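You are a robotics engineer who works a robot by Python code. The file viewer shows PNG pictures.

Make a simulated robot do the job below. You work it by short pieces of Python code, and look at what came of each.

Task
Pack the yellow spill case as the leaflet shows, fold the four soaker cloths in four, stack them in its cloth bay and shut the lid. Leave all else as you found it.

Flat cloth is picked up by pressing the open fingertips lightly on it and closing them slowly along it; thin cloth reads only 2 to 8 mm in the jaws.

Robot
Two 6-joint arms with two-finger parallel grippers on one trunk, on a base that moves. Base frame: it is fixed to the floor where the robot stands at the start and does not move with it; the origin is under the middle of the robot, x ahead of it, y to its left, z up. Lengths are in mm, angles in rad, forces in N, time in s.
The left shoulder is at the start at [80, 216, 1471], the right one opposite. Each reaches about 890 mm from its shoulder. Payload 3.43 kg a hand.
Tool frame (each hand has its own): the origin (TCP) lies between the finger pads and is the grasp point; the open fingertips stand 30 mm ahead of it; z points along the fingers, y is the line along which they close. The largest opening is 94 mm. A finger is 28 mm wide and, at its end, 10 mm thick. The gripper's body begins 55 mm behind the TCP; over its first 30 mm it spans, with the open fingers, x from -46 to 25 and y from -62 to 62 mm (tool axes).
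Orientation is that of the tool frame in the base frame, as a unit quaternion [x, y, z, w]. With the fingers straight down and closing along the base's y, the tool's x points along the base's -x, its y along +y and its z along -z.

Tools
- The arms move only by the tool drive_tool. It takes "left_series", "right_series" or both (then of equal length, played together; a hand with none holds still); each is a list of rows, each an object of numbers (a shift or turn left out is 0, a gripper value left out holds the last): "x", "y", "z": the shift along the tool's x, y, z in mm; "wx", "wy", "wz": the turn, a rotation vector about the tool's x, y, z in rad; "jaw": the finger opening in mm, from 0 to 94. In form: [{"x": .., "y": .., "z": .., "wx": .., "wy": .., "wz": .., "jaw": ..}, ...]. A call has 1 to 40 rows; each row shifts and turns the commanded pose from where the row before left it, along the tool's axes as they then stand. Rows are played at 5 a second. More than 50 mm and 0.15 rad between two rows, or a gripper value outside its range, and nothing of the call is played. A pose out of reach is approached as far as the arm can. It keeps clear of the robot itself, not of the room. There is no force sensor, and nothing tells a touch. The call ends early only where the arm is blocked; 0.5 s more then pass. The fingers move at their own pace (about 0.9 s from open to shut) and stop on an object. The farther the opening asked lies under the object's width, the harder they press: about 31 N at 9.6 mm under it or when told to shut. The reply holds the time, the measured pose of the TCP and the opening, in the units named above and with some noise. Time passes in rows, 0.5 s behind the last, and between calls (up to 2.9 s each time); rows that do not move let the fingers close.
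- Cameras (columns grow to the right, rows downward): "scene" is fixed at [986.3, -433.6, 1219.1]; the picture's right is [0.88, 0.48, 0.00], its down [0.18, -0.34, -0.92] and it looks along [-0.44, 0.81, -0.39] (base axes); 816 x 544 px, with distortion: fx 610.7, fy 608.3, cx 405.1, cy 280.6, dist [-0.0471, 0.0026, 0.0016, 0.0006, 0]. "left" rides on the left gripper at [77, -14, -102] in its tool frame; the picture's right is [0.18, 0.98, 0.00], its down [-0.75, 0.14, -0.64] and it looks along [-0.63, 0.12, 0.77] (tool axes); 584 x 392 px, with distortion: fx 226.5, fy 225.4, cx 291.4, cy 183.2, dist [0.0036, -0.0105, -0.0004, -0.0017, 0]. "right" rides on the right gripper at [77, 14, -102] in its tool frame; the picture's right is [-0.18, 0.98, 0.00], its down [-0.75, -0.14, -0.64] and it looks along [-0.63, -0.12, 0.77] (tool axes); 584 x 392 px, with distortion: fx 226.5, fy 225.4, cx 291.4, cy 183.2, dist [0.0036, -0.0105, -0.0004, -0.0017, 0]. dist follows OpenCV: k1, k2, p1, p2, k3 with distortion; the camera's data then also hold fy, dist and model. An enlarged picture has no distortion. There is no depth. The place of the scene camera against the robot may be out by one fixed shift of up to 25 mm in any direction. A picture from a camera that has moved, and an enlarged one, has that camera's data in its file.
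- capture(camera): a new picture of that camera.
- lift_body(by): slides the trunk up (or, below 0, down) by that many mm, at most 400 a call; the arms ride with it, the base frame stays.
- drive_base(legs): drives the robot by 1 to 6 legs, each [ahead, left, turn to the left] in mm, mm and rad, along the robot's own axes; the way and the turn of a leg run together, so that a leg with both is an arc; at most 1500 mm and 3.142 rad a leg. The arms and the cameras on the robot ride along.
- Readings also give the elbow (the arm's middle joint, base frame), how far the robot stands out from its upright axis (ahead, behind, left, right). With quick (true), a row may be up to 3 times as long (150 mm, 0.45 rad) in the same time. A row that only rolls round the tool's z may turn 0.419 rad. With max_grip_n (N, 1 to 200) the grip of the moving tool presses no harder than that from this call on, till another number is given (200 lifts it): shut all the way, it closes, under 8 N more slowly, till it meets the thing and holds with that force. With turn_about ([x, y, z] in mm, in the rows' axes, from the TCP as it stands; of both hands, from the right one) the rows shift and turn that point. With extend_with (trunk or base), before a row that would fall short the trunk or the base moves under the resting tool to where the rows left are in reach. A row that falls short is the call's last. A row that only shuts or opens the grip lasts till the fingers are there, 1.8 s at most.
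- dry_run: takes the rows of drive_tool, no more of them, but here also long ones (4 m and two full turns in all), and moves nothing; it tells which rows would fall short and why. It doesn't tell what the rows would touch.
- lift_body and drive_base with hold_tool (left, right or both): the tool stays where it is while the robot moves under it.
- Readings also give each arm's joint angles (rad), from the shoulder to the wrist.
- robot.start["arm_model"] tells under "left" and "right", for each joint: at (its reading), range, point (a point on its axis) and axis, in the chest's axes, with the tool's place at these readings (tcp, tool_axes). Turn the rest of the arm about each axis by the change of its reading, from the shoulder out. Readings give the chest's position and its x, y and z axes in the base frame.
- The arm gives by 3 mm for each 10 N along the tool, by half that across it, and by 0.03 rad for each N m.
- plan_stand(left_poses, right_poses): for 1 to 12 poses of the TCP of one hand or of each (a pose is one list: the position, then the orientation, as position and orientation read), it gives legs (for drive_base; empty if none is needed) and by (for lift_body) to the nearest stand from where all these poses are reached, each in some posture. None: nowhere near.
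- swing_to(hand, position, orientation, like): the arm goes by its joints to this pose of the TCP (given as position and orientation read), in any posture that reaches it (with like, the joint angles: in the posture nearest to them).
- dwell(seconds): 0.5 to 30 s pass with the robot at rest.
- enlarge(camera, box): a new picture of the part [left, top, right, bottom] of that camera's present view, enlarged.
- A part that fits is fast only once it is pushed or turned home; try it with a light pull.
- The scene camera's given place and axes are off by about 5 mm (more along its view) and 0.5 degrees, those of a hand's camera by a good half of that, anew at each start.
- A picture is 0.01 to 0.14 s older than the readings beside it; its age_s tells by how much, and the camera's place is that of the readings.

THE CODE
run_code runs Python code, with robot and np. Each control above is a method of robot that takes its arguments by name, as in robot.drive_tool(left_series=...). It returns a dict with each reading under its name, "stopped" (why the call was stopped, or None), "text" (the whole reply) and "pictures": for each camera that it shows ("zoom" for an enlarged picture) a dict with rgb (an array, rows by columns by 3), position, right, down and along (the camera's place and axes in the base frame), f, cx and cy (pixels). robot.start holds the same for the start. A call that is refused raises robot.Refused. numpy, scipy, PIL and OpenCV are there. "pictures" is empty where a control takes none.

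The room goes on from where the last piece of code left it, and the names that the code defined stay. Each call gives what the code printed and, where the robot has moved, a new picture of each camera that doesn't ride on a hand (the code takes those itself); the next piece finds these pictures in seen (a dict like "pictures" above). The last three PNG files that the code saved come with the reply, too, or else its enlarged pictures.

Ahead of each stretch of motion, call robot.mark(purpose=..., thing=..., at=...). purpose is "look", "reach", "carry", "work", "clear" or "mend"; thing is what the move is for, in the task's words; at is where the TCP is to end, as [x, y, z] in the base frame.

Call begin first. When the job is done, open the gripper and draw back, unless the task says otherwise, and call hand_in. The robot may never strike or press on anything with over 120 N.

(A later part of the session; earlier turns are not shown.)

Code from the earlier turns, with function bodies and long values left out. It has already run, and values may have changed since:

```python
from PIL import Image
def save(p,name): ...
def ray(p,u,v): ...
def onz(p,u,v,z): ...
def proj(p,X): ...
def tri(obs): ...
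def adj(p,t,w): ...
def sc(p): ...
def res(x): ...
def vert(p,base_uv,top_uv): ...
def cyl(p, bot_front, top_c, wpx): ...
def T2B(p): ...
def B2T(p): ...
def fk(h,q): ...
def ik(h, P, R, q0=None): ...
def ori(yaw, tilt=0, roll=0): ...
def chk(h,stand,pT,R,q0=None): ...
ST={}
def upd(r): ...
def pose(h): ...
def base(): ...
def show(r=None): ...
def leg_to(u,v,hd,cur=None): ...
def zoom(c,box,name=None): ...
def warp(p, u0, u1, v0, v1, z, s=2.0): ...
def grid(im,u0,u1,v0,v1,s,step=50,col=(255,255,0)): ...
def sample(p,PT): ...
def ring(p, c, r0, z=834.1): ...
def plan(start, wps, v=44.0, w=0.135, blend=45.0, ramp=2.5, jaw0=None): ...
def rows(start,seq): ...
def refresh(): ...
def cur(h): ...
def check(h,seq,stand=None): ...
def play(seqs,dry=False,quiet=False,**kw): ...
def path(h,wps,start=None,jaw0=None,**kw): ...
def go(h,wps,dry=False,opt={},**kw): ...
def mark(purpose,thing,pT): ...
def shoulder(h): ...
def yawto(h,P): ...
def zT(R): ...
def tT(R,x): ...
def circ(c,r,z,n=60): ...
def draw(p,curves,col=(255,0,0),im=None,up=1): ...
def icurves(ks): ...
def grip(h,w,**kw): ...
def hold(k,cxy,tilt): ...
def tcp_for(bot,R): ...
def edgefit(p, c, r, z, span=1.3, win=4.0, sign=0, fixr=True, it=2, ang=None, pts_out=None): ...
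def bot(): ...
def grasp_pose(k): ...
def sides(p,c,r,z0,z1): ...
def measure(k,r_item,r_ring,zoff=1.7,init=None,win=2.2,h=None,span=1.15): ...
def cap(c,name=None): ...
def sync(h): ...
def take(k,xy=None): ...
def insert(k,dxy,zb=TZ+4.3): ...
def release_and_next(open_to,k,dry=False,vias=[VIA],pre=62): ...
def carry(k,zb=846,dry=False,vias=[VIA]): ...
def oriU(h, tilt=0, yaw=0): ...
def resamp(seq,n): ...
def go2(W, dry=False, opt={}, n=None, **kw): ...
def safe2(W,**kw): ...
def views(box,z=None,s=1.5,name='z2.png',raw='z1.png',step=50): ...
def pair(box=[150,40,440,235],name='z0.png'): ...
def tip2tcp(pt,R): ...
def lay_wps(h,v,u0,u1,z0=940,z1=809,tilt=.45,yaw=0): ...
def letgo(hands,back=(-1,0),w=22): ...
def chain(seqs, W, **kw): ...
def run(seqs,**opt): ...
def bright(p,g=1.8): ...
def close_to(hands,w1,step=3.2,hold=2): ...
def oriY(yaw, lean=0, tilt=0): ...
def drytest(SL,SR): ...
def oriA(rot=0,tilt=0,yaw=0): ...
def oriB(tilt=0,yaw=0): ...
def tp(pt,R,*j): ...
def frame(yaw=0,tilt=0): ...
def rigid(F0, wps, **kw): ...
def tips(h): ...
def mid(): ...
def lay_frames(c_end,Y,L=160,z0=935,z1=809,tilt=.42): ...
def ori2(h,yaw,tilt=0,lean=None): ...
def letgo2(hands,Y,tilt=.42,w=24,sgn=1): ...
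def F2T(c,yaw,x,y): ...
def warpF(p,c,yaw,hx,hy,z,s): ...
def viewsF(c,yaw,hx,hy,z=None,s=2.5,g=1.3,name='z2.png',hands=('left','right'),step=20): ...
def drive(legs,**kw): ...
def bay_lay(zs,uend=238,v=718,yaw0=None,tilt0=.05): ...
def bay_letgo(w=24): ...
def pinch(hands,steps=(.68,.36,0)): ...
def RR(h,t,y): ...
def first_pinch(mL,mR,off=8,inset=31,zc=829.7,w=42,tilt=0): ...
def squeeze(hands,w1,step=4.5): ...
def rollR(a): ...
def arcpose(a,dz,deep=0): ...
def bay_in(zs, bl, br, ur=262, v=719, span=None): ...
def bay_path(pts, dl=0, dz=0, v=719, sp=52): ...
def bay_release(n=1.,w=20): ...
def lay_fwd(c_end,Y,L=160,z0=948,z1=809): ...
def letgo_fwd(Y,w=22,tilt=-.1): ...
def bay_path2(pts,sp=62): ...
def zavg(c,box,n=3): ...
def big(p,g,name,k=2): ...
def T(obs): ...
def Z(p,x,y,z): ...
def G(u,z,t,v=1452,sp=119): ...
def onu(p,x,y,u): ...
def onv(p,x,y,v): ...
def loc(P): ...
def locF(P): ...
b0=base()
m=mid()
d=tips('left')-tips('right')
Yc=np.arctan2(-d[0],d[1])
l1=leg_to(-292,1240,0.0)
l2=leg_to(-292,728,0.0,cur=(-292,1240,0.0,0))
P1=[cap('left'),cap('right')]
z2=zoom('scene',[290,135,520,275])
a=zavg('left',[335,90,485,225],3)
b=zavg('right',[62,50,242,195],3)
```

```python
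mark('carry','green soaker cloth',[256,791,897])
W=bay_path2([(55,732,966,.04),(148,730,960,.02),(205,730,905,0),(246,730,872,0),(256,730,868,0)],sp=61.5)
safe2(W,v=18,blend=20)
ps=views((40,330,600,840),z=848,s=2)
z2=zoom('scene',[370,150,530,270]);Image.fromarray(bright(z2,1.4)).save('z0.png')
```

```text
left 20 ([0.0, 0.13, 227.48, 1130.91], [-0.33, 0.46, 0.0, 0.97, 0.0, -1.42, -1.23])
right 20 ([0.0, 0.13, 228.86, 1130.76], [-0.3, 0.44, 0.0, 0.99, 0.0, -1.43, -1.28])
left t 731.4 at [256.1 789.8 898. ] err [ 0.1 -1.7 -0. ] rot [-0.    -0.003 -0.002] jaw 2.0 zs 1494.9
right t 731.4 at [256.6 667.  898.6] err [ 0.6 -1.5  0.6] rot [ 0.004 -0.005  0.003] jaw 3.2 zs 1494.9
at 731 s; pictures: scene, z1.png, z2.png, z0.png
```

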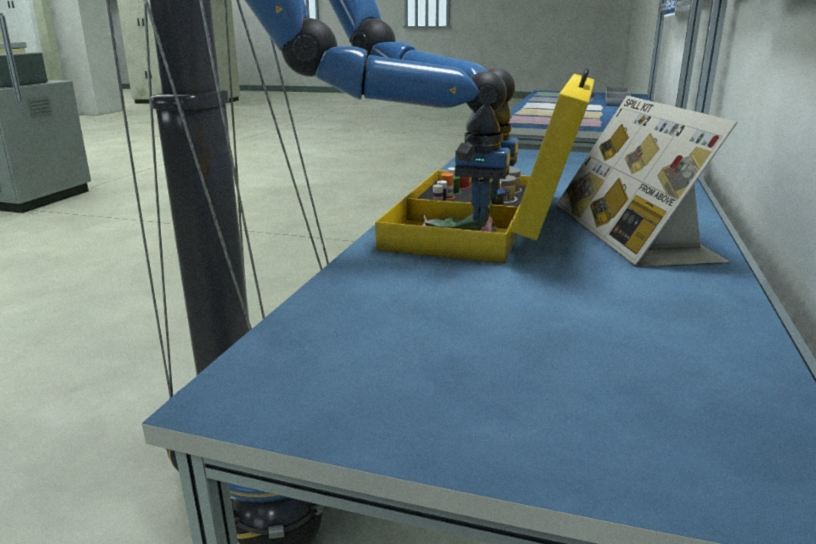

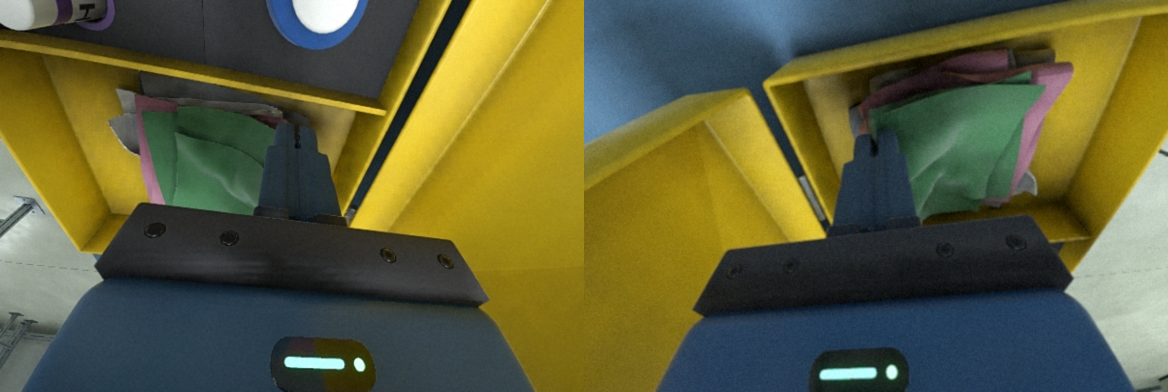

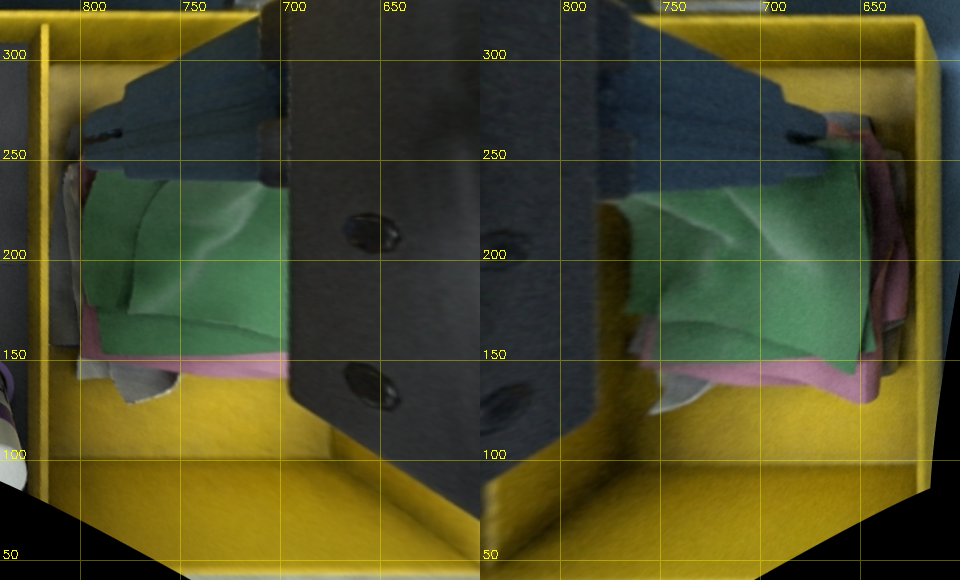

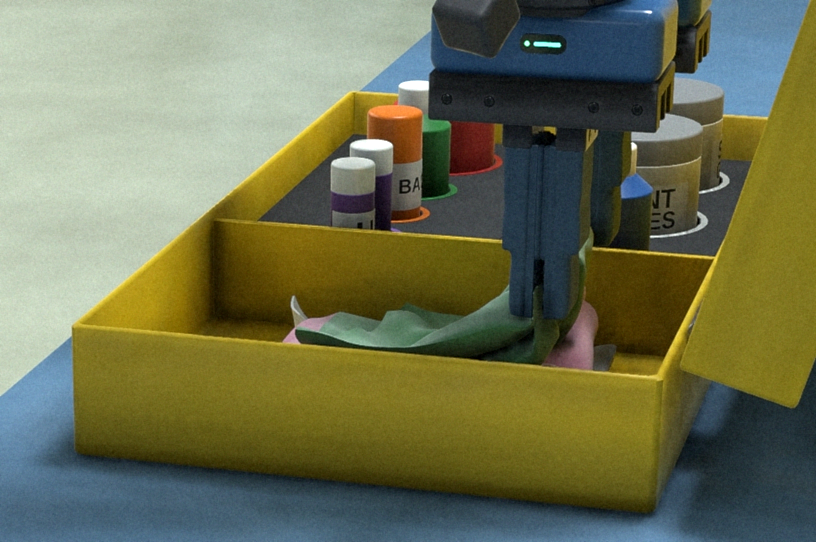

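```python
mark('clear','green soaker cloth',[170,815,965])
s={}
for h in('left','right'):
    p,R=cur(h);s[h]=[(p+[a,0,b],R,w) for a,b,w in((3,-6,0),(6,-12,0),(7,-13,18),(8,-13,18),(13,-14,18),(21,-16,18),(27,-18,18),(28,-6,18),(26,18,18))]
W={'left':[([255,797,955],oriU('left'),24),([150,815,965],oriU('left'),24)],'right':[([255,655,955],oriU('right'),24),([150,630,965],oriU('right'),24)]}
run(chain(s,W,v=34))
ps=views((40,330,600,840),z=845,s=2)
z2=zoom('scene',[370,170,530,270]);Image.fromarray(bright(z2,1.4)).save('z0.png')
```

```text
left 16 ([0.0, 0.22, 241.41, 1138.63], [-0.36, 0.11, 0.0, 1.68, 0.0, -1.79, -1.2])
right 16 ([0.0, 0.22, 244.07, 1137.04], [-0.28, 0.08, 0.0, 1.71, 0.0, -1.79, -1.3])
left t 735.0 at [149.9 813.3 965.2] err [-0.1 -1.7  0.2] rot [-0.004  0.002 -0.002] jaw 24.0 zs 1494.9
right t 735.0 at [150.4 628.4 964.9] err [ 0.4 -1.6 -0.1] rot [0.002 0.001 0.003] jaw 24.0 zs 1494.9
at 735 s; pictures: scene, z1.png, z2.png, z0.png
```

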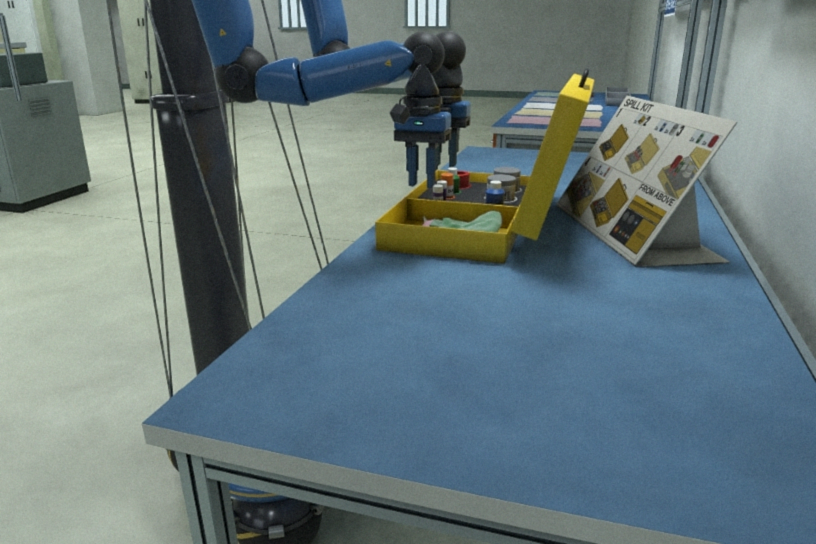

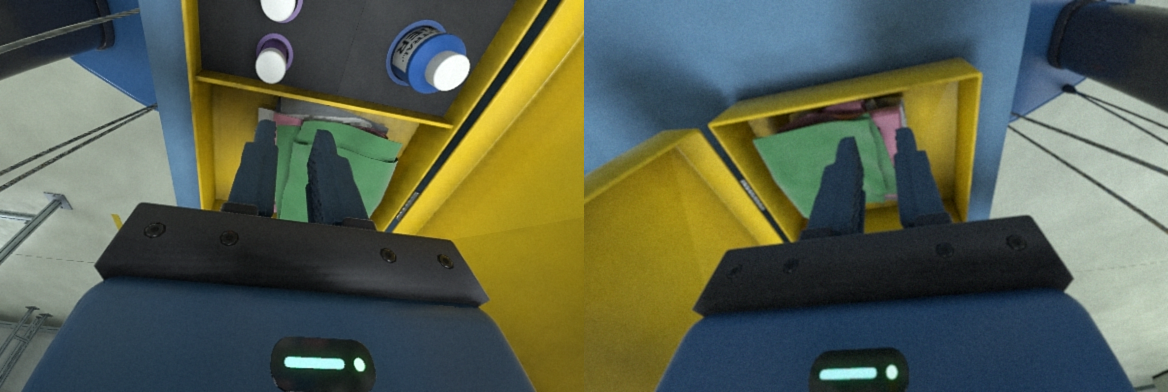

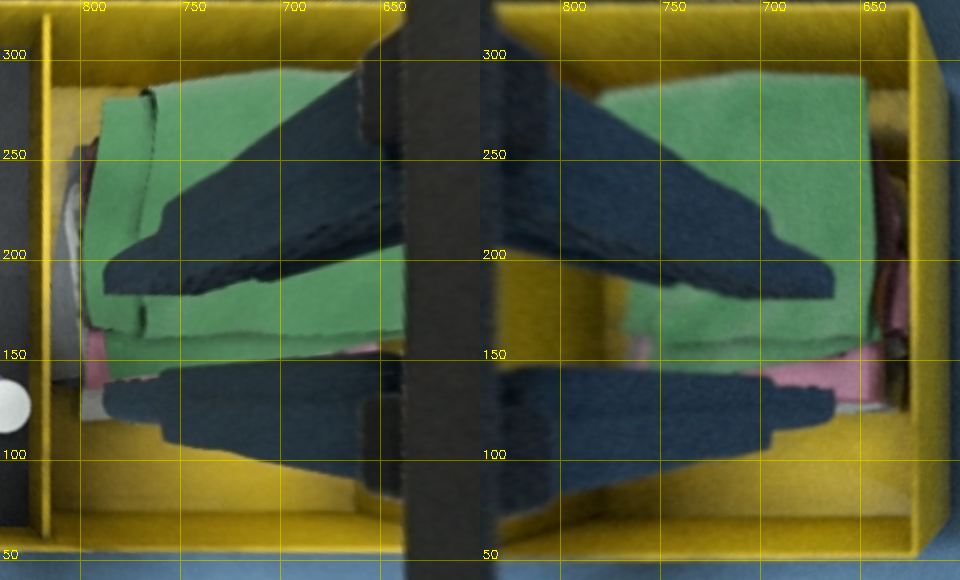

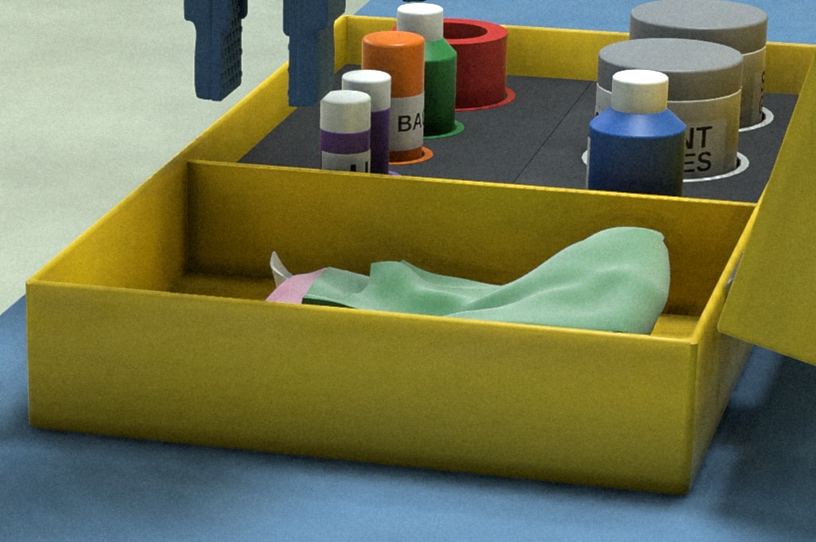

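```python
mark('mend','white soaker cloth',[125,768,905])
safe2({'left':[([126,770,912],oriU('left'),26)],'right':[([215,668,912],oriU('right'),26)]},v=26)
a=zavg('left',[215,50,395,200],3);b=zavg('right',[300,70,540,231],3)
big(a,1.6,'z1.png');big(b,1.9,'z2.png')
z2=zoom('scene',[405,195,465,235]);Image.fromarray(bright(z2,1.6)).save('z0.png')
```

```text
left 6 ([0.0, 0.23, 231.22, 1137.72], [-0.49, 0.09, 0.0, 1.53, 0.0, -1.62, -1.07])
right 6 ([0.0, 0.23, 245.06, 1137.69], [-0.33, 0.3, 0.0, 1.26, 0.0, -1.55, -1.25])
left t 737.2 at [126.  768.1 912.4] err [-0.  -1.9  0.4] rot [ 0.     0.003 -0.002] jaw 26.0 zs 1494.9
right t 737.2 at [215.3 666.9 912.2] err [ 0.3 -1.1  0.2] rot [0.    0.    0.003] jaw 25.6 zs 1494.9
at 737 s; pictures: scene, z1.png, z2.png, z0.png
```

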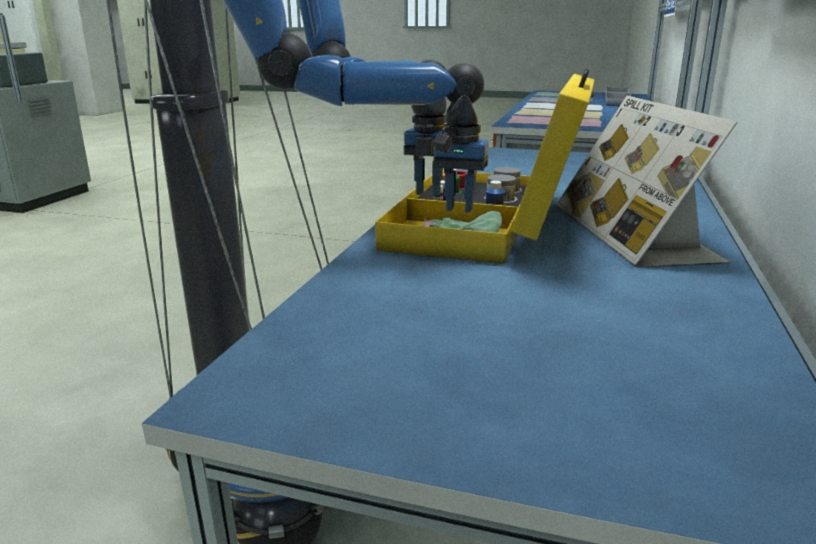

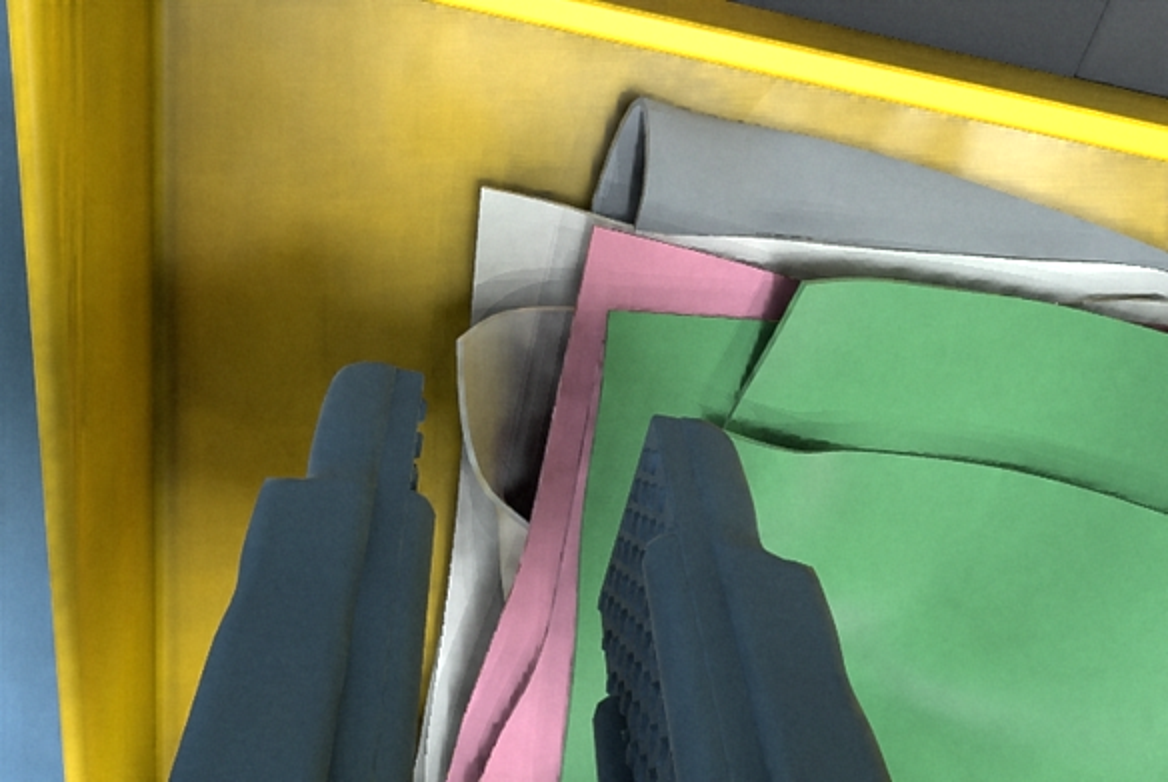

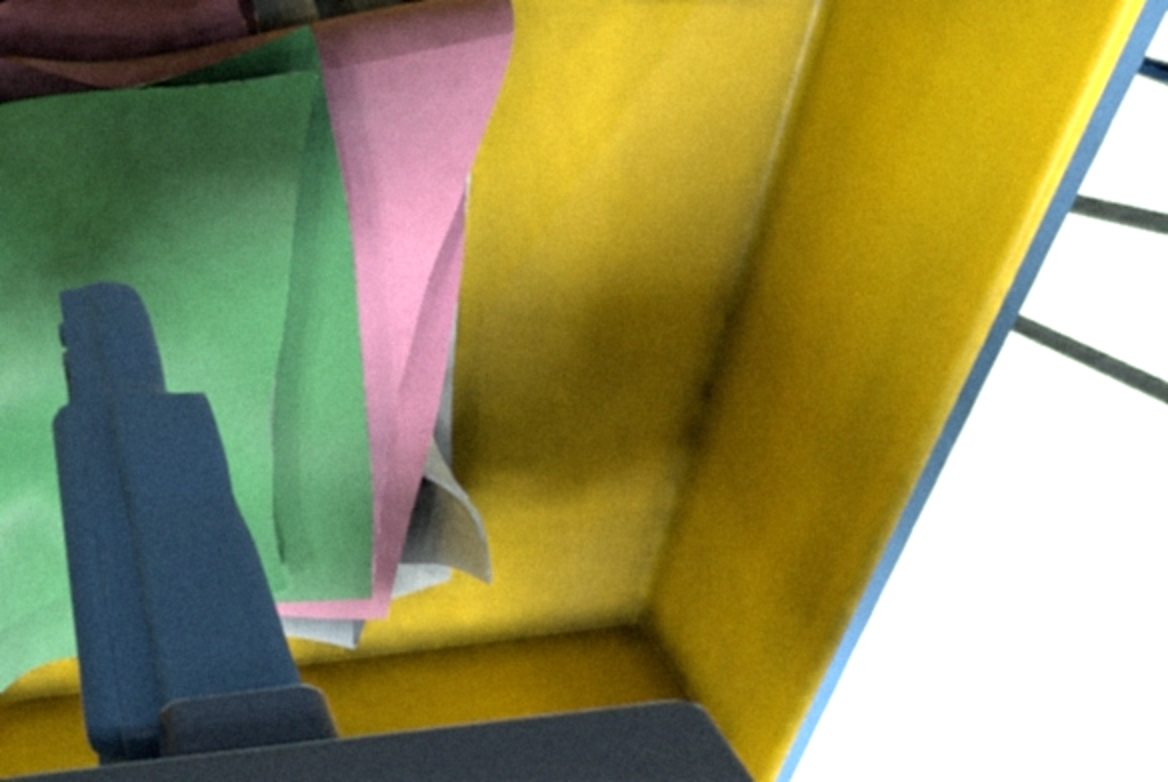

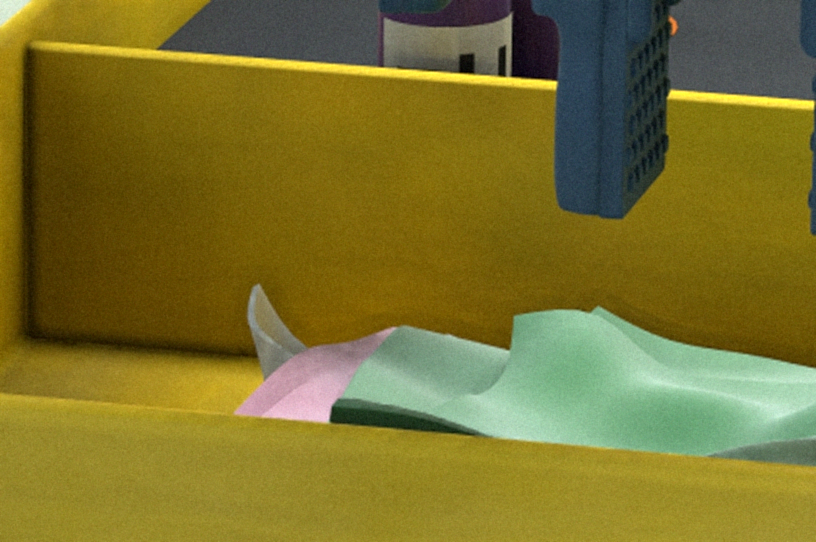

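```python
zs_=sc(z2)
def T3(obs): X,e=tri(obs);return B2T(X).round(1),e
print('white curl tip',T3([(a,461/2,338/2),(b,491/2,582/2),(zs_,258,287)]))
print('curl low end',T3([(a,528/2,522/2),(b,424/2,478/2)]))
print('white low corner',T3([(a,482/2,187/2),(b,450/2,582/2)]))
print('pink corner',T3([(a,595/2,227/2),(b,387/2,617/2)]))
print('green 3rd corner',T3([(a,608/2,311/2),(b,372/2,599/2),(zs_,400,327)]))
print('green top corner',T3([(a,725/2,428/2),(b,284/2,588/2),(zs_,514,316)]))
print('green 2nd corner',T3([(a,800/2,282/2),(zs_,598,307)]))
print('grey corner',T3([(a,640/2,97/2),(b,355/2,648/2)]))
```

```text
white curl tip (array([116.1, 768.6, 833.3]), [2.5, 3.3, 1.1])
curl low end (array([132.9, 736.9, 833.6]), [2.8, 2.8])
white low corner (array([116. , 786.2, 814.9]), [2.6, 2.6])
pink corner (array([134. , 786.4, 824.3]), [2.7, 2.7])
green 3rd corner (array([138.9, 775.2, 826.9]), [2.5, 2.4, 1.1])
green top corner (array([161. , 761.9, 834.2]), [3.1, 2.5, 1.0])
green 2nd corner (array([169.2, 786.3, 828.7]), [0.7, 0.7])
grey corner (array([137.9, 804.4, 816.3]), [2.1, 2.1])
at 737 s; pictures: none, as the robot has not moved
```

```python
mark('work','stack of soaker cloths',[268,768,864])
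W={h:[([252,v,912],oriU(h),0),([262,v,885],oriU(h),0),([268,v,864],oriU(h),0)] for h,v in(('left',772),('right',668))}
safe2(W,v=20,blend=15)
mark('clear','stack of soaker cloths',[170,810,975])
W={'left':[([266,774,915],oriU('left'),0),([170,812,975],oriU('left'),30)],'right':[([266,664,915],oriU('right'),0),([170,625,975],oriU('right'),30)]}
safe2(W,v=30)
ps=views((40,330,600,840),z=838,s=2)
z2=zoom('scene',[370,170,530,270]);Image.fromarray(bright(z2,1.4)).save('z0.png')
```

```text
left 12 ([0.0, 0.39, 232.12, 1138.46], [-0.35, 0.6, 0.0, 0.61, 0.0, -1.21, -1.21])
right 12 ([0.0, 0.46, 274.42, 1160.06], [-0.29, 0.54, 0.0, 0.71, 0.0, -1.25, -1.29])
left t 740.0 at [268.  770.5 865. ] err [-0.  -1.5  1. ] rot [ 0.003 -0.    -0.002] jaw 0.0 zs 1494.9
right t 740.0 at [268.6 667.1 864.4] err [ 0.6 -0.9  0.4] rot [0.    0.003 0.003] jaw 0.0 zs 1494.9
left 8 ([0.0, 0.21, 249.29, 1143.51], [-0.35, 0.16, 0.0, 1.64, 0.0, -1.8, -1.21])
right 8 ([0.0, 0.2, 253.05, 1141.05], [-0.26, 0.14, 0.0, 1.67, 0.0, -1.81, -1.32])
left t 742.7 at [169.  810.6 975.3] err [-1.  -1.4  0.3] rot [-0.    -0.003 -0.   ] jaw 33.2 zs 1494.9
right t 742.7 at [170.2 623.7 975.1] err [ 0.2 -1.3  0.1] rot [ 0.     0.003 -0.   ] jaw 30.0 zs 1494.9
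at 743 s; pictures: scene, z1.png, z2.png, z0.png
```

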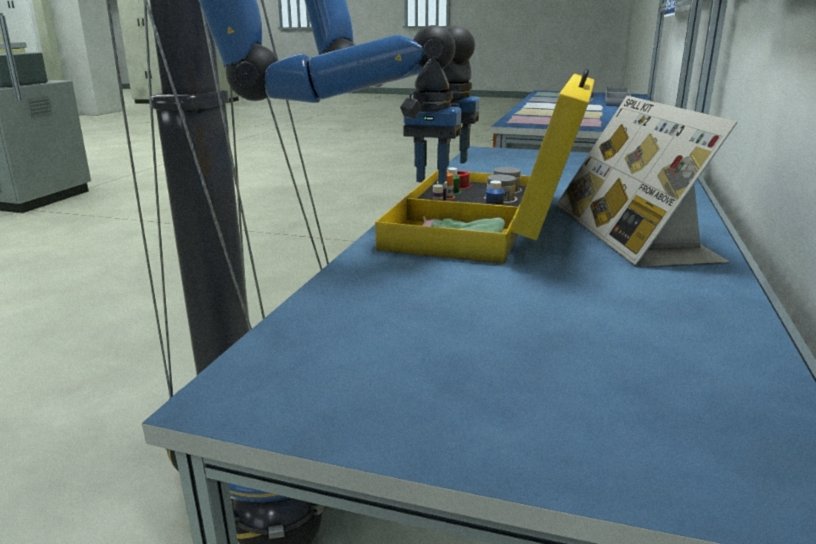

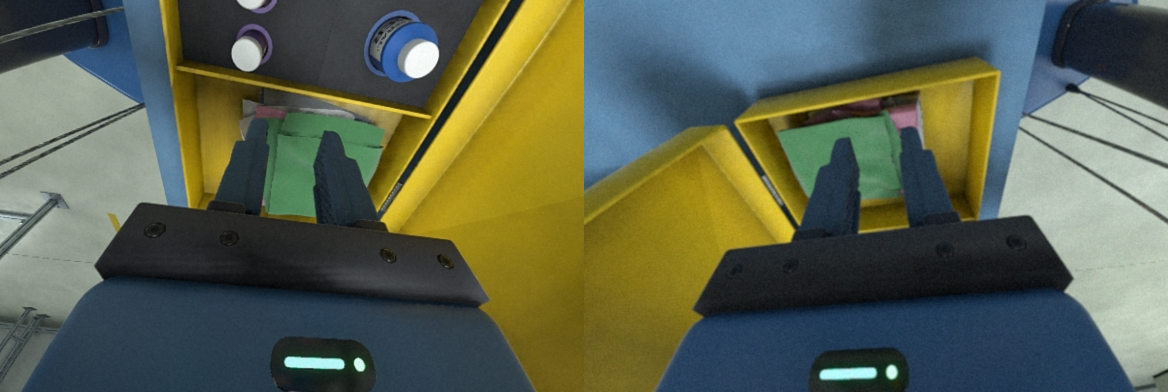

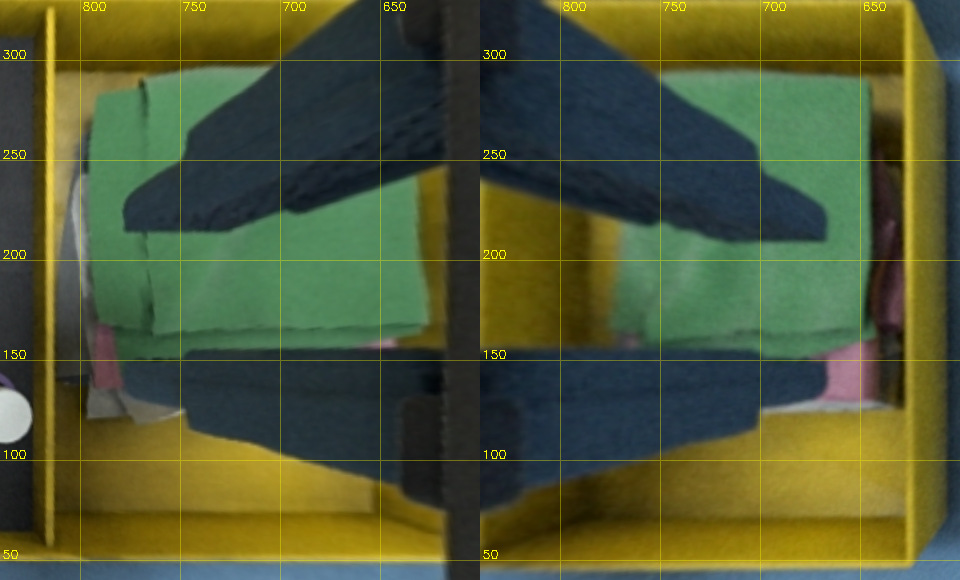

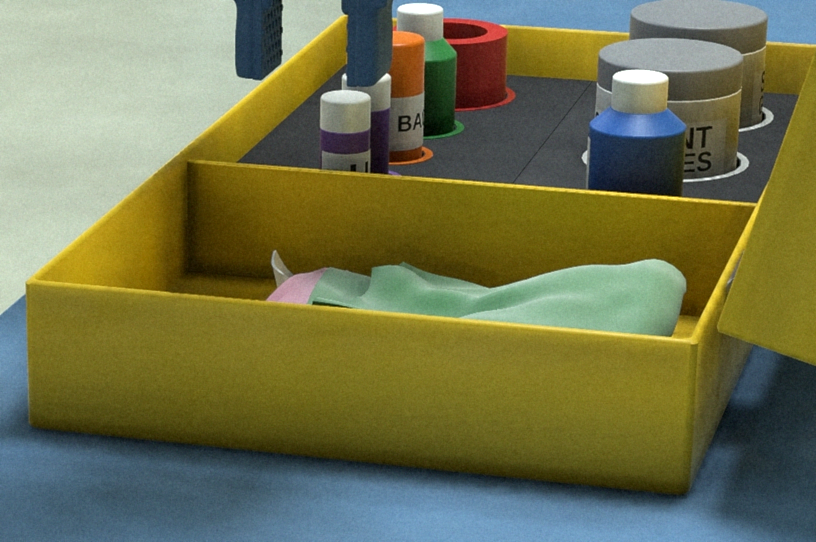

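```python
z1=zavg('scene',[555,90,745,270],3);big(z1,1.6,'z0.png')
z2=zoom('scene',[410,155,535,215]);Image.fromarray(bright(z2,1.5)).save('z1.png')
z3=zavg('scene',[555,60,615,110],3);Image.fromarray(bright(z3,1.4)).save('z2.png')
```

```text
at 743 s; pictures: z0.png, z1.png, z2.png
```

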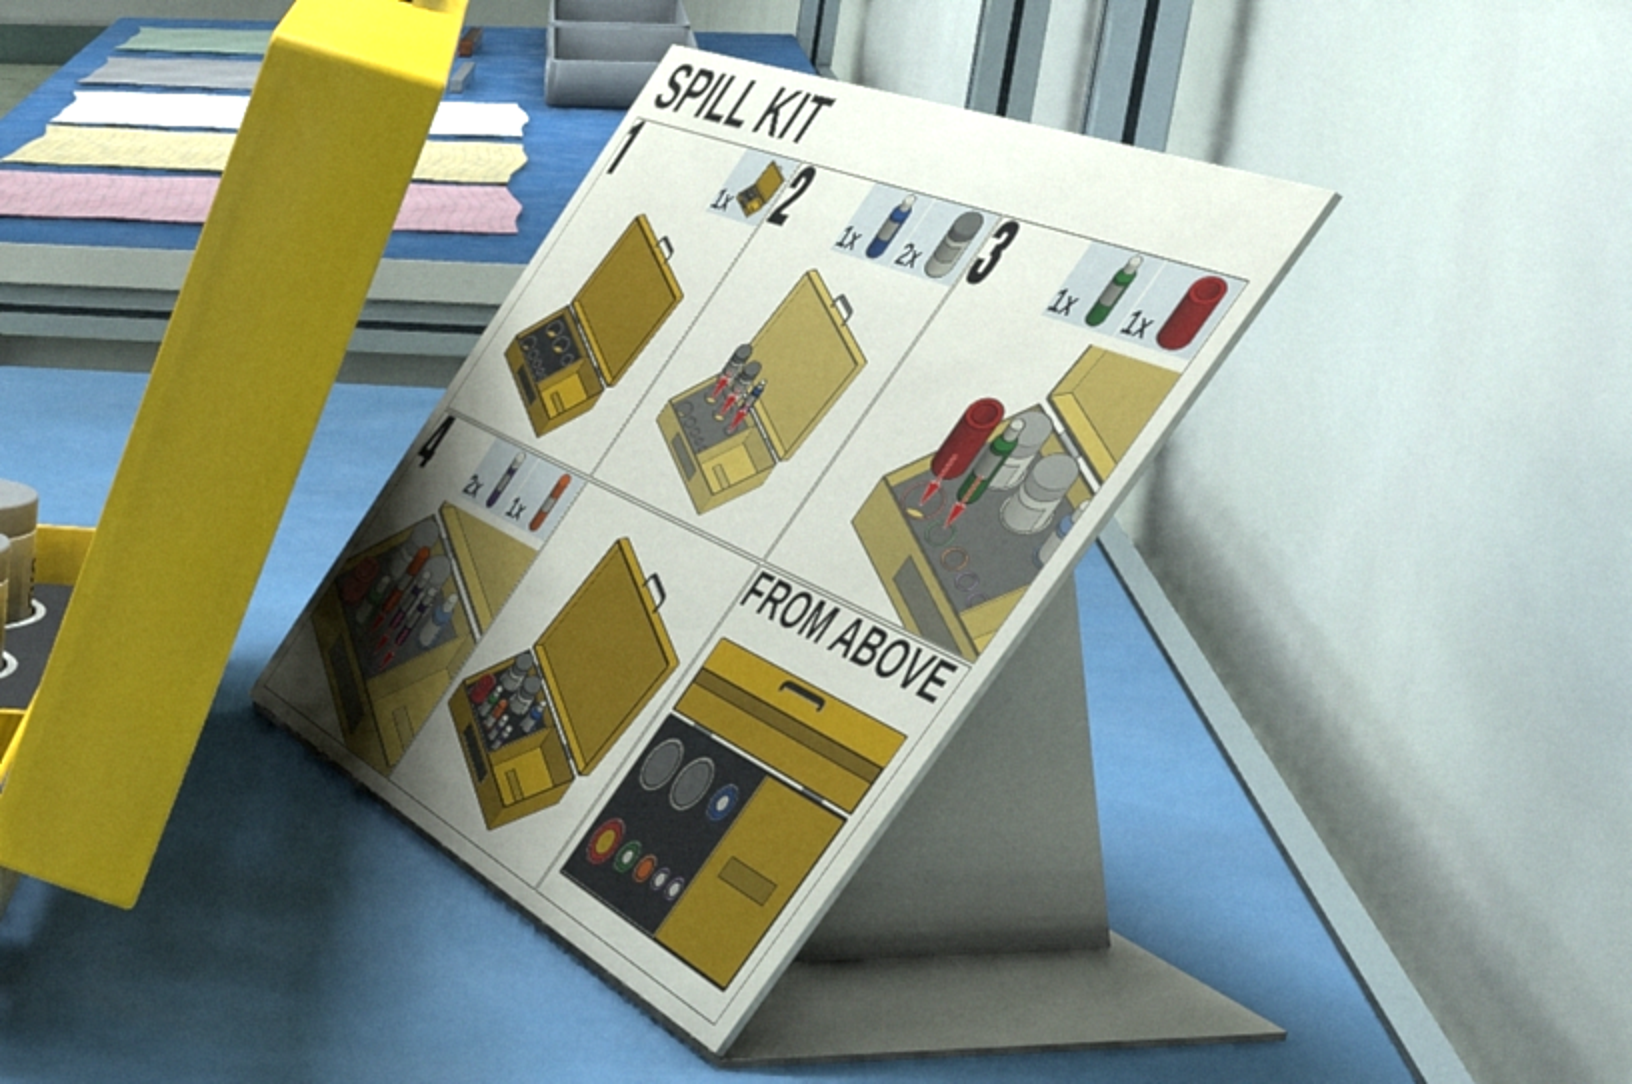

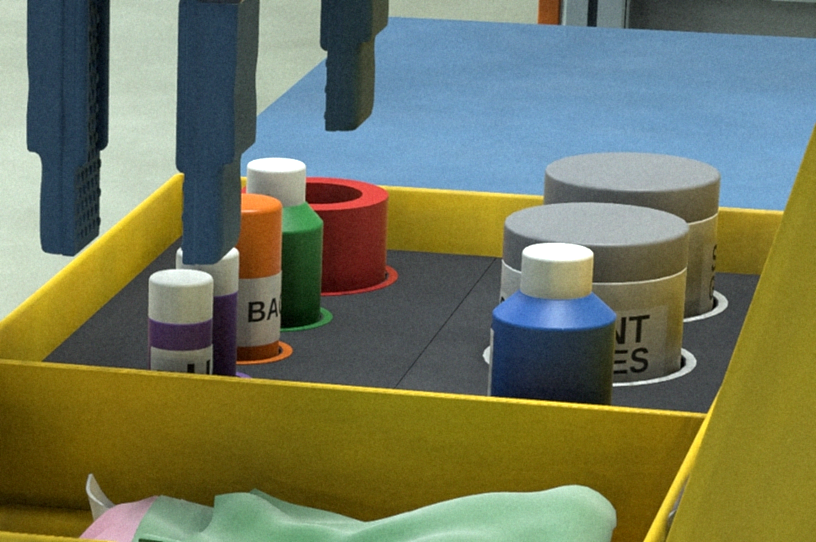

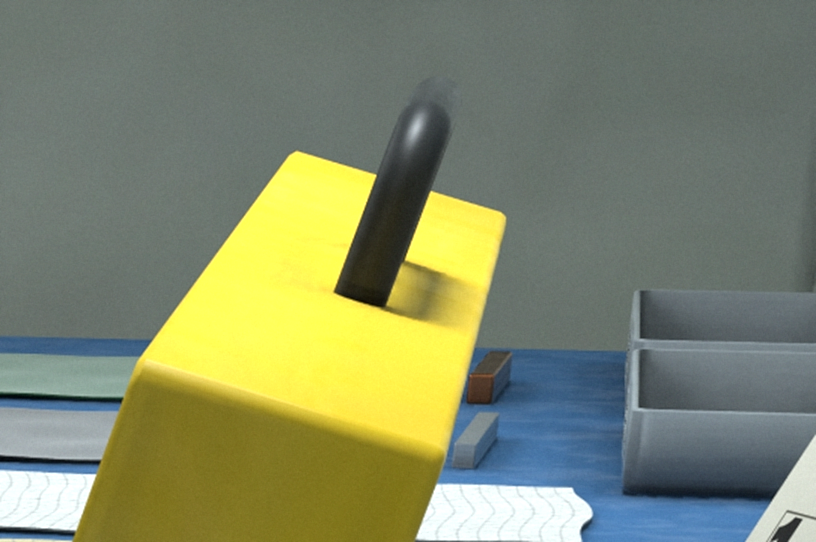

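```python
zs_=sc(z3)
print('near side',onv(zs_,140,362,618),onv(zs_,443,455,618),'far side',onv(zs_,296,152,1107),onv(zs_,505,213,1107))
for v_ in(800,815,830): print(v_,'leg foot',onv(zs_,361,298,v_),'bar near end',onv(zs_,425,122,v_),'leg width',onv(zs_,335,292,v_),onv(zs_,387,305,v_))
for v_ in(895,910,925): print(v_,'bar far end',onv(zs_,436,98,v_))
a=zavg('left',[355,160,425,235],2);b=zavg('right',[155,150,225,225],2)
Image.fromarray(np.hstack([bright(a,1.6),bright(b,1.9)])).save('z1.png')
z4=zoom('scene',[490,185,560,250]);Image.fromarray(bright(z4,1.7)).save('z0.png')
```

```text
near side [ 388.  618. 1112.] [ 436.  618. 1099.] far side [ 390. 1107. 1113.] [ 437. 1107. 1101.]
800 leg foot [ 416.  800. 1107.] bar near end [ 424.  800. 1138.] leg width [ 411.  800. 1108.] [ 421.  800. 1106.]
815 leg foot [ 415.  815. 1106.] bar near end [ 423.  815. 1137.] leg width [ 411.  815. 1107.] [ 420.  815. 1105.]
830 leg foot [ 415.  830. 1105.] bar near end [ 423.  830. 1136.] leg width [ 410.  830. 1106.] [ 420.  830. 1104.]
895 bar far end [ 423.  895. 1136.]
910 bar far end [ 423.  910. 1136.]
925 bar far end [ 423.  925. 1135.]
at 743 s; pictures: z1.png, z0.png
```

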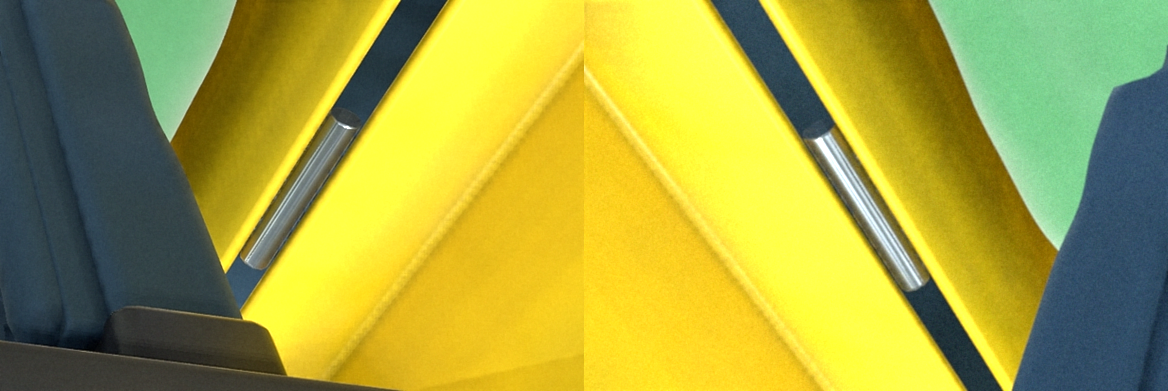

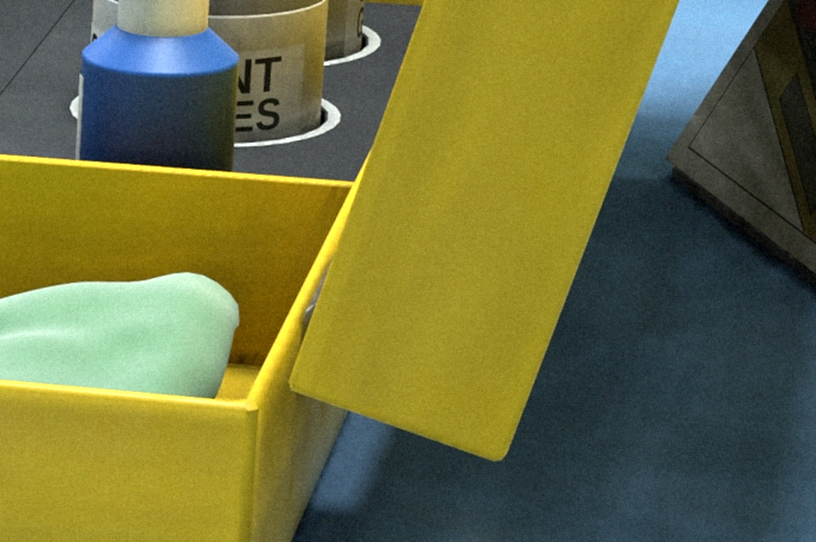

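```python
print(T3([(a,345,120),(b,331,283)]),T3([(a,253,260),(b,235,137)]))
zs_=sc(z4);print('case back rim',onv(zs_,256,405,618),'lid rim bottom',onv(zs_,291,386,618),'lid outer bottom',onv(zs_,505,462,618))
HG=np.array([319.5,858.5]);BAR=np.array([423,1136.]);r0=BAR-HG;print(np.linalg.norm(r0),np.degrees(np.arctan2(r0[1],r0[0])))
def bar_at(a,HG=HG,BAR=BAR):
    r=BAR-HG;c,s=np.cos(a),np.sin(a);return HG+np.array([c*r[0]-s*r[1],s*r[0]+c*r[1]])
A_OPEN=np.pi-np.arctan2(1112-864,388-323);print(np.degrees(A_OPEN),bar_at(A_OPEN))
for t0,t1 in((.45,.2),(.55,.3),(.6,.45)):
    q=np.array(ST['left_joint angles']);out=[]
    for f in np.linspace(0,1,8):
        bq=bar_at(A_OPEN*f);R=oriU('left',t0+(t1-t0)*f);p=np.array([bq[0],862,bq[1]])-12*zT(R)
        q,e,mg,el,elT=chk('left',base(),p,R,q);out.append((round(float(e),1),round(mg,2),round(float(q[5]),2)))
    print(t0,t1,out)
```

```text
(array([320.3, 737.5, 861.6]), [1.1, 1.1]) (array([320.4, 688.2, 861.8]), [0.7, 0.7])
case back rim [316. 618. 860.] lid rim bottom [323. 618. 865.] lid outer bottom [371. 618. 852.]
296.1730912827835 69.54584402602963
104.68668794993704 [ 24.82615846 888.26284785]
0.45 0.2 [(0.0, 0.44, -1.56), (0.0, 0.22, -1.79), (0.0, 0.07, -1.93), (0.0, 0.02, -1.99), (0.0, 0.08, -1.93), (0.0, 0.23, -1.77), (0.0, 0.43, -1.57), (0.0, 0.64, -1.37)]
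0.55 0.3 [(0.0, 0.53, -1.48), (0.0, 0.31, -1.7), (0.0, 0.17, -1.84), (0.0, 0.13, -1.88), (0.0, 0.2, -1.81), (0.0, 0.28, -1.65), (0.0, 0.41, -1.45), (0.0, 0.63, -1.26)]
0.6 0.45 [(0.0, 0.57, -1.44), (0.0, 0.37, -1.63), (0.0, 0.26, -1.75), (0.0, 0.24, -1.77), (0.0, 0.24, -1.67), (0.0, 0.26, -1.49), (0.0, 0.4, -1.28), (0.0, 0.63, -1.08)]
at 743 s; pictures: none, as the robot has not moved
```

```python
HG=np.array([320,861.]);BAR=np.array([423,1136.])
def lidpose(a,t,back=13):
    bq=bar_at(a,HG,BAR);R=oriU('left',t);return np.array([bq[0],862,bq[1]])-back*zT(R),R
mark('reach','lid',lidpose(0,.55)[0])
W={'left':[([215,840,1085],oriU('left',.3),24),([310,858,1178],oriU('left',.5),24),lidpose(0,.55,50)+(24,)],
   'right':[([120,540,1000],oriU('right',.05),30),([40,470,1000],oriU('right',.1),30)]}
safe2(W,v=36)
a=zavg('left',[200,40,400,174],2);big(a,1.4,'z1.png')
z3=zavg('scene',[545,30,635,100],2);Image.fromarray(bright(z3,1.4)).save('z0.png')
print(proj(a,T2B([423,862,1136]))*2,proj(a,T2B([423,900,1136]))*2,proj(a,T2B([423,825,1136]))*2)
```

```text
left 12 ([0.0, 0.17, 249.34, 1143.04], [-0.18, 0.58, 0.0, 1.57, -0.1, -1.6, -1.42])
right 12 ([0.0, 0.15, 202.1, 1130.76], [0.22, -0.28, 0.0, 2.18, 0.02, -1.8, -1.79])
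left t 745.5 at [ 397.   860.6 1179.3] err [ 0.2 -1.4  0.7] rot [ 0.003  0.002 -0.003] jaw 24.4 zs 1494.9
right t 745.5 at [ 40.  468.6 999.1] err [-0.  -1.4 -0.9] rot [ 0.005 -0.002  0.003] jaw 30.0 zs 1494.9
[[524.55274131 541.74808607]] [[587.2226448  226.83863204]] [[478.76734308 771.81473618]]
at 746 s; pictures: scene, z1.png, z0.png
```

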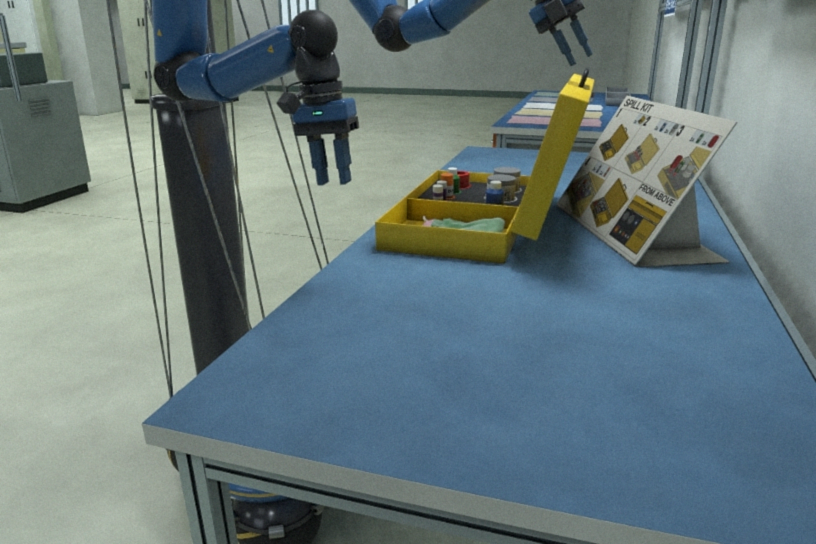

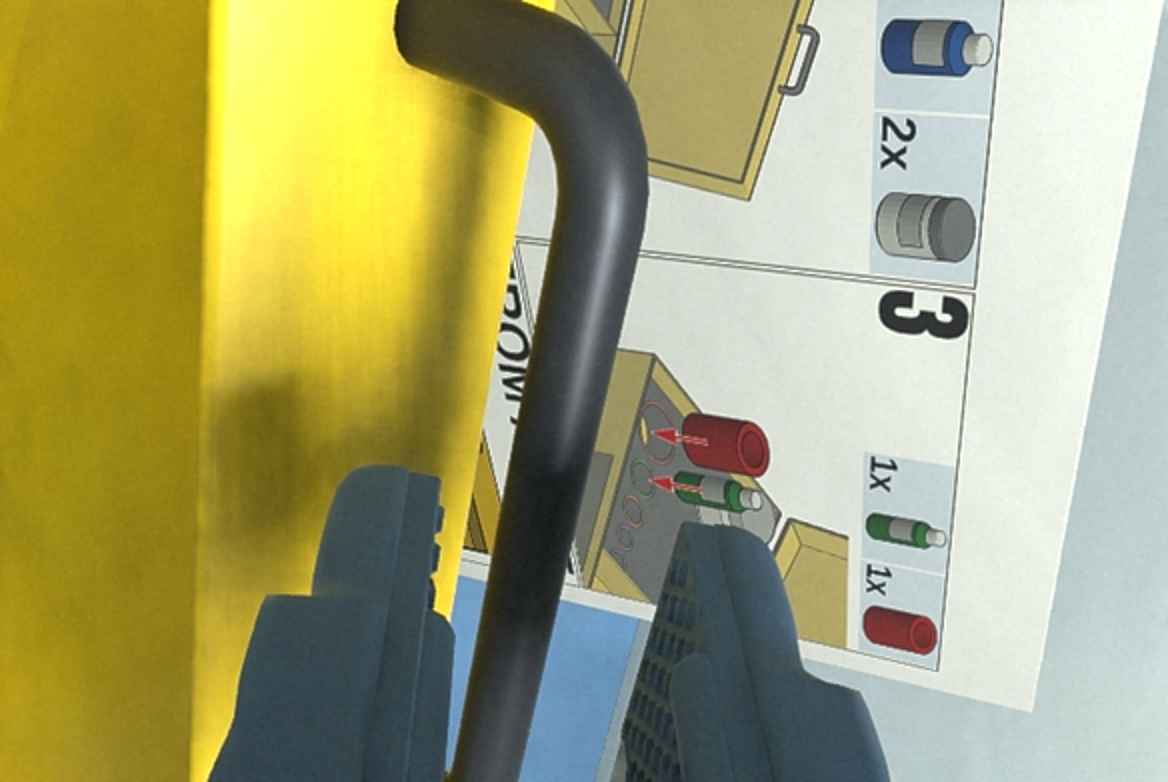

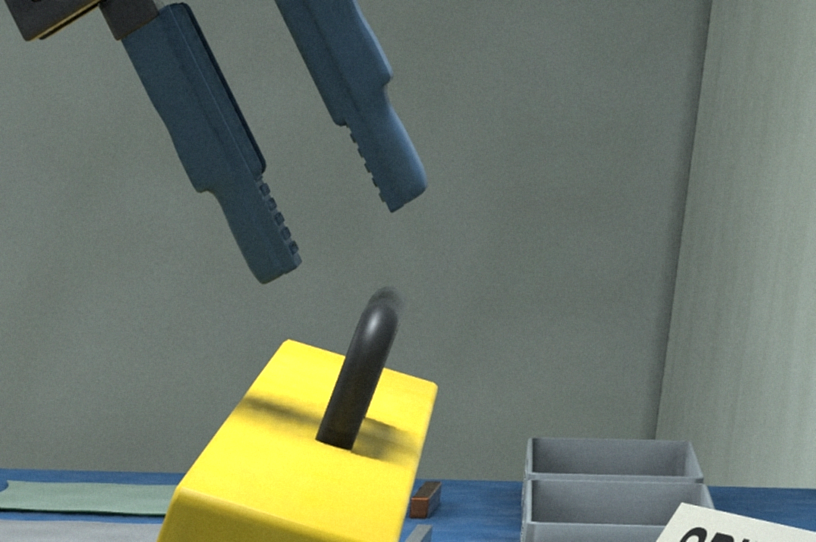

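```python
zs_=sc(z3);tp_=tips('left');obs=onv(zs_,344,238,848);print(tp_.round(1),obs,onv(zs_,385,307,862))
BAR=np.array([424,1136.5])
mark('reach','lid',lidpose(0,.55)[0])
safe2({'left':[lidpose(0,.55,13)+(22,)]},v=14)
r=grip('left',0,max_grip_n=20)
a=zavg('left',[200,60,400,194],1);Image.fromarray(bright(a,1.4)).save('z1.png')
z3=zavg('scene',[545,30,635,100],1);Image.fromarray(bright(z3,1.4)).save('z0.png')
```

```text
[ 412.5  862.  1153.1] [ 412.  848. 1155.] [ 423.  862. 1137.]
left 6 ([0.0, 0.41, 352.15, 1211.75], [-0.17, 0.6, 0.0, 1.43, -0.09, -1.48, -1.41])
left t 747.3 at [ 417.3  860.  1148.2] err [ 0.1 -2.   0.6] rot [ 0.003  0.004 -0.003] jaw 22.4 zs 1494.9
jaw 10.0 None [ 416.   859.9 1147.4]
at 749 s; pictures: scene, z1.png, z0.png
```

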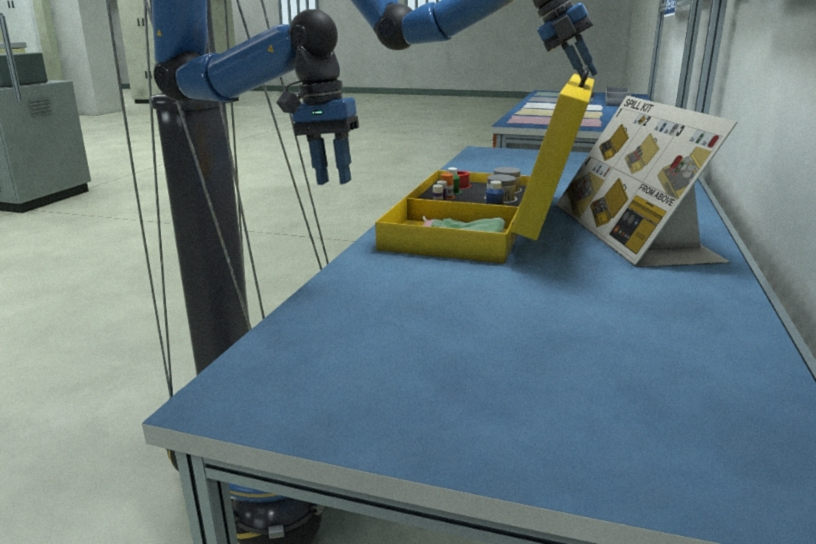

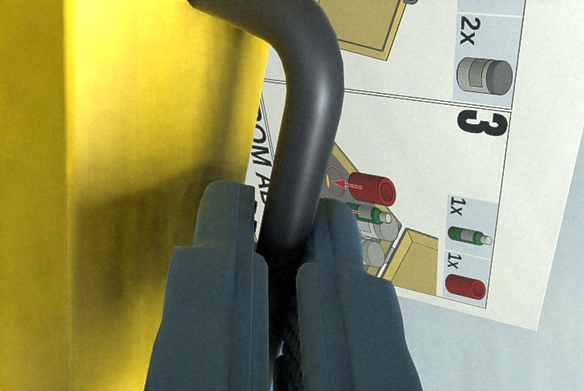

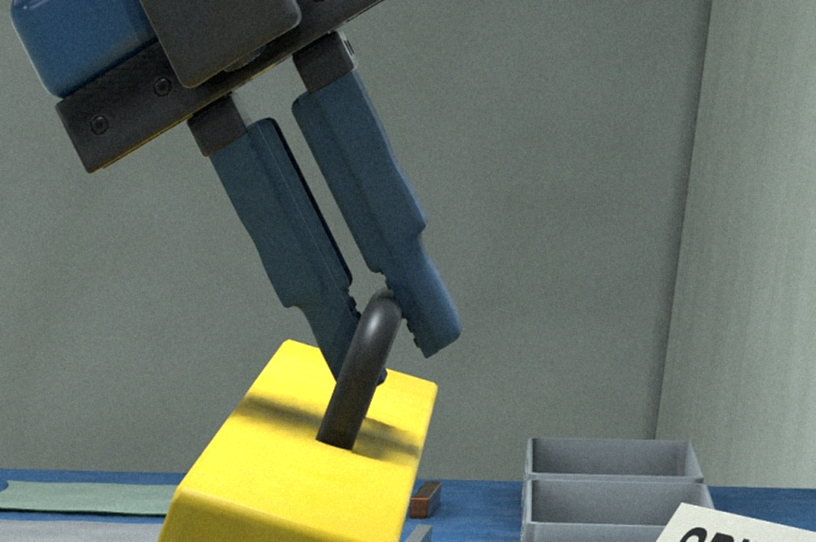

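```python
BAR=np.array([422.7,1135.7]);AF=np.radians(105)
def arcseq(a0,a1,n,ease=True):
    k=np.arange(n)+.5;sp=np.minimum(1,np.minimum(k,n-k)/3.);f=np.cumsum(sp)/sp.sum()
    return [lidpose(a0+(a1-a0)*x,.55-.25*(a0+(a1-a0)*x)/AF)+(0,) for x in f]
mark('work','lid',lidpose(AF,.3)[0])
run({'left':arcseq(0,np.radians(99),22)})
z3=zavg('scene',[350,150,540,280],1);Image.fromarray(bright(z3,1.4)).save('z0.png')
Image.fromarray(np.hstack([bright(cap(h),1.2) for h in('left','right')])).save('z1.png')
```

```text
left 22 ([0.0, 0.13, 229.91, 1130.76], [-0.47, -0.42, 0.0, 2.04, -0.15, -1.34, -1.08])
left t 753.3 at [ 29.1 860.2 931.3] err [ 0.5 -1.8 -0.5] rot [-0.011 -0.003  0.004] jaw 9.6 zs 1494.8
at 753 s; pictures: scene, z0.png, z1.png
```

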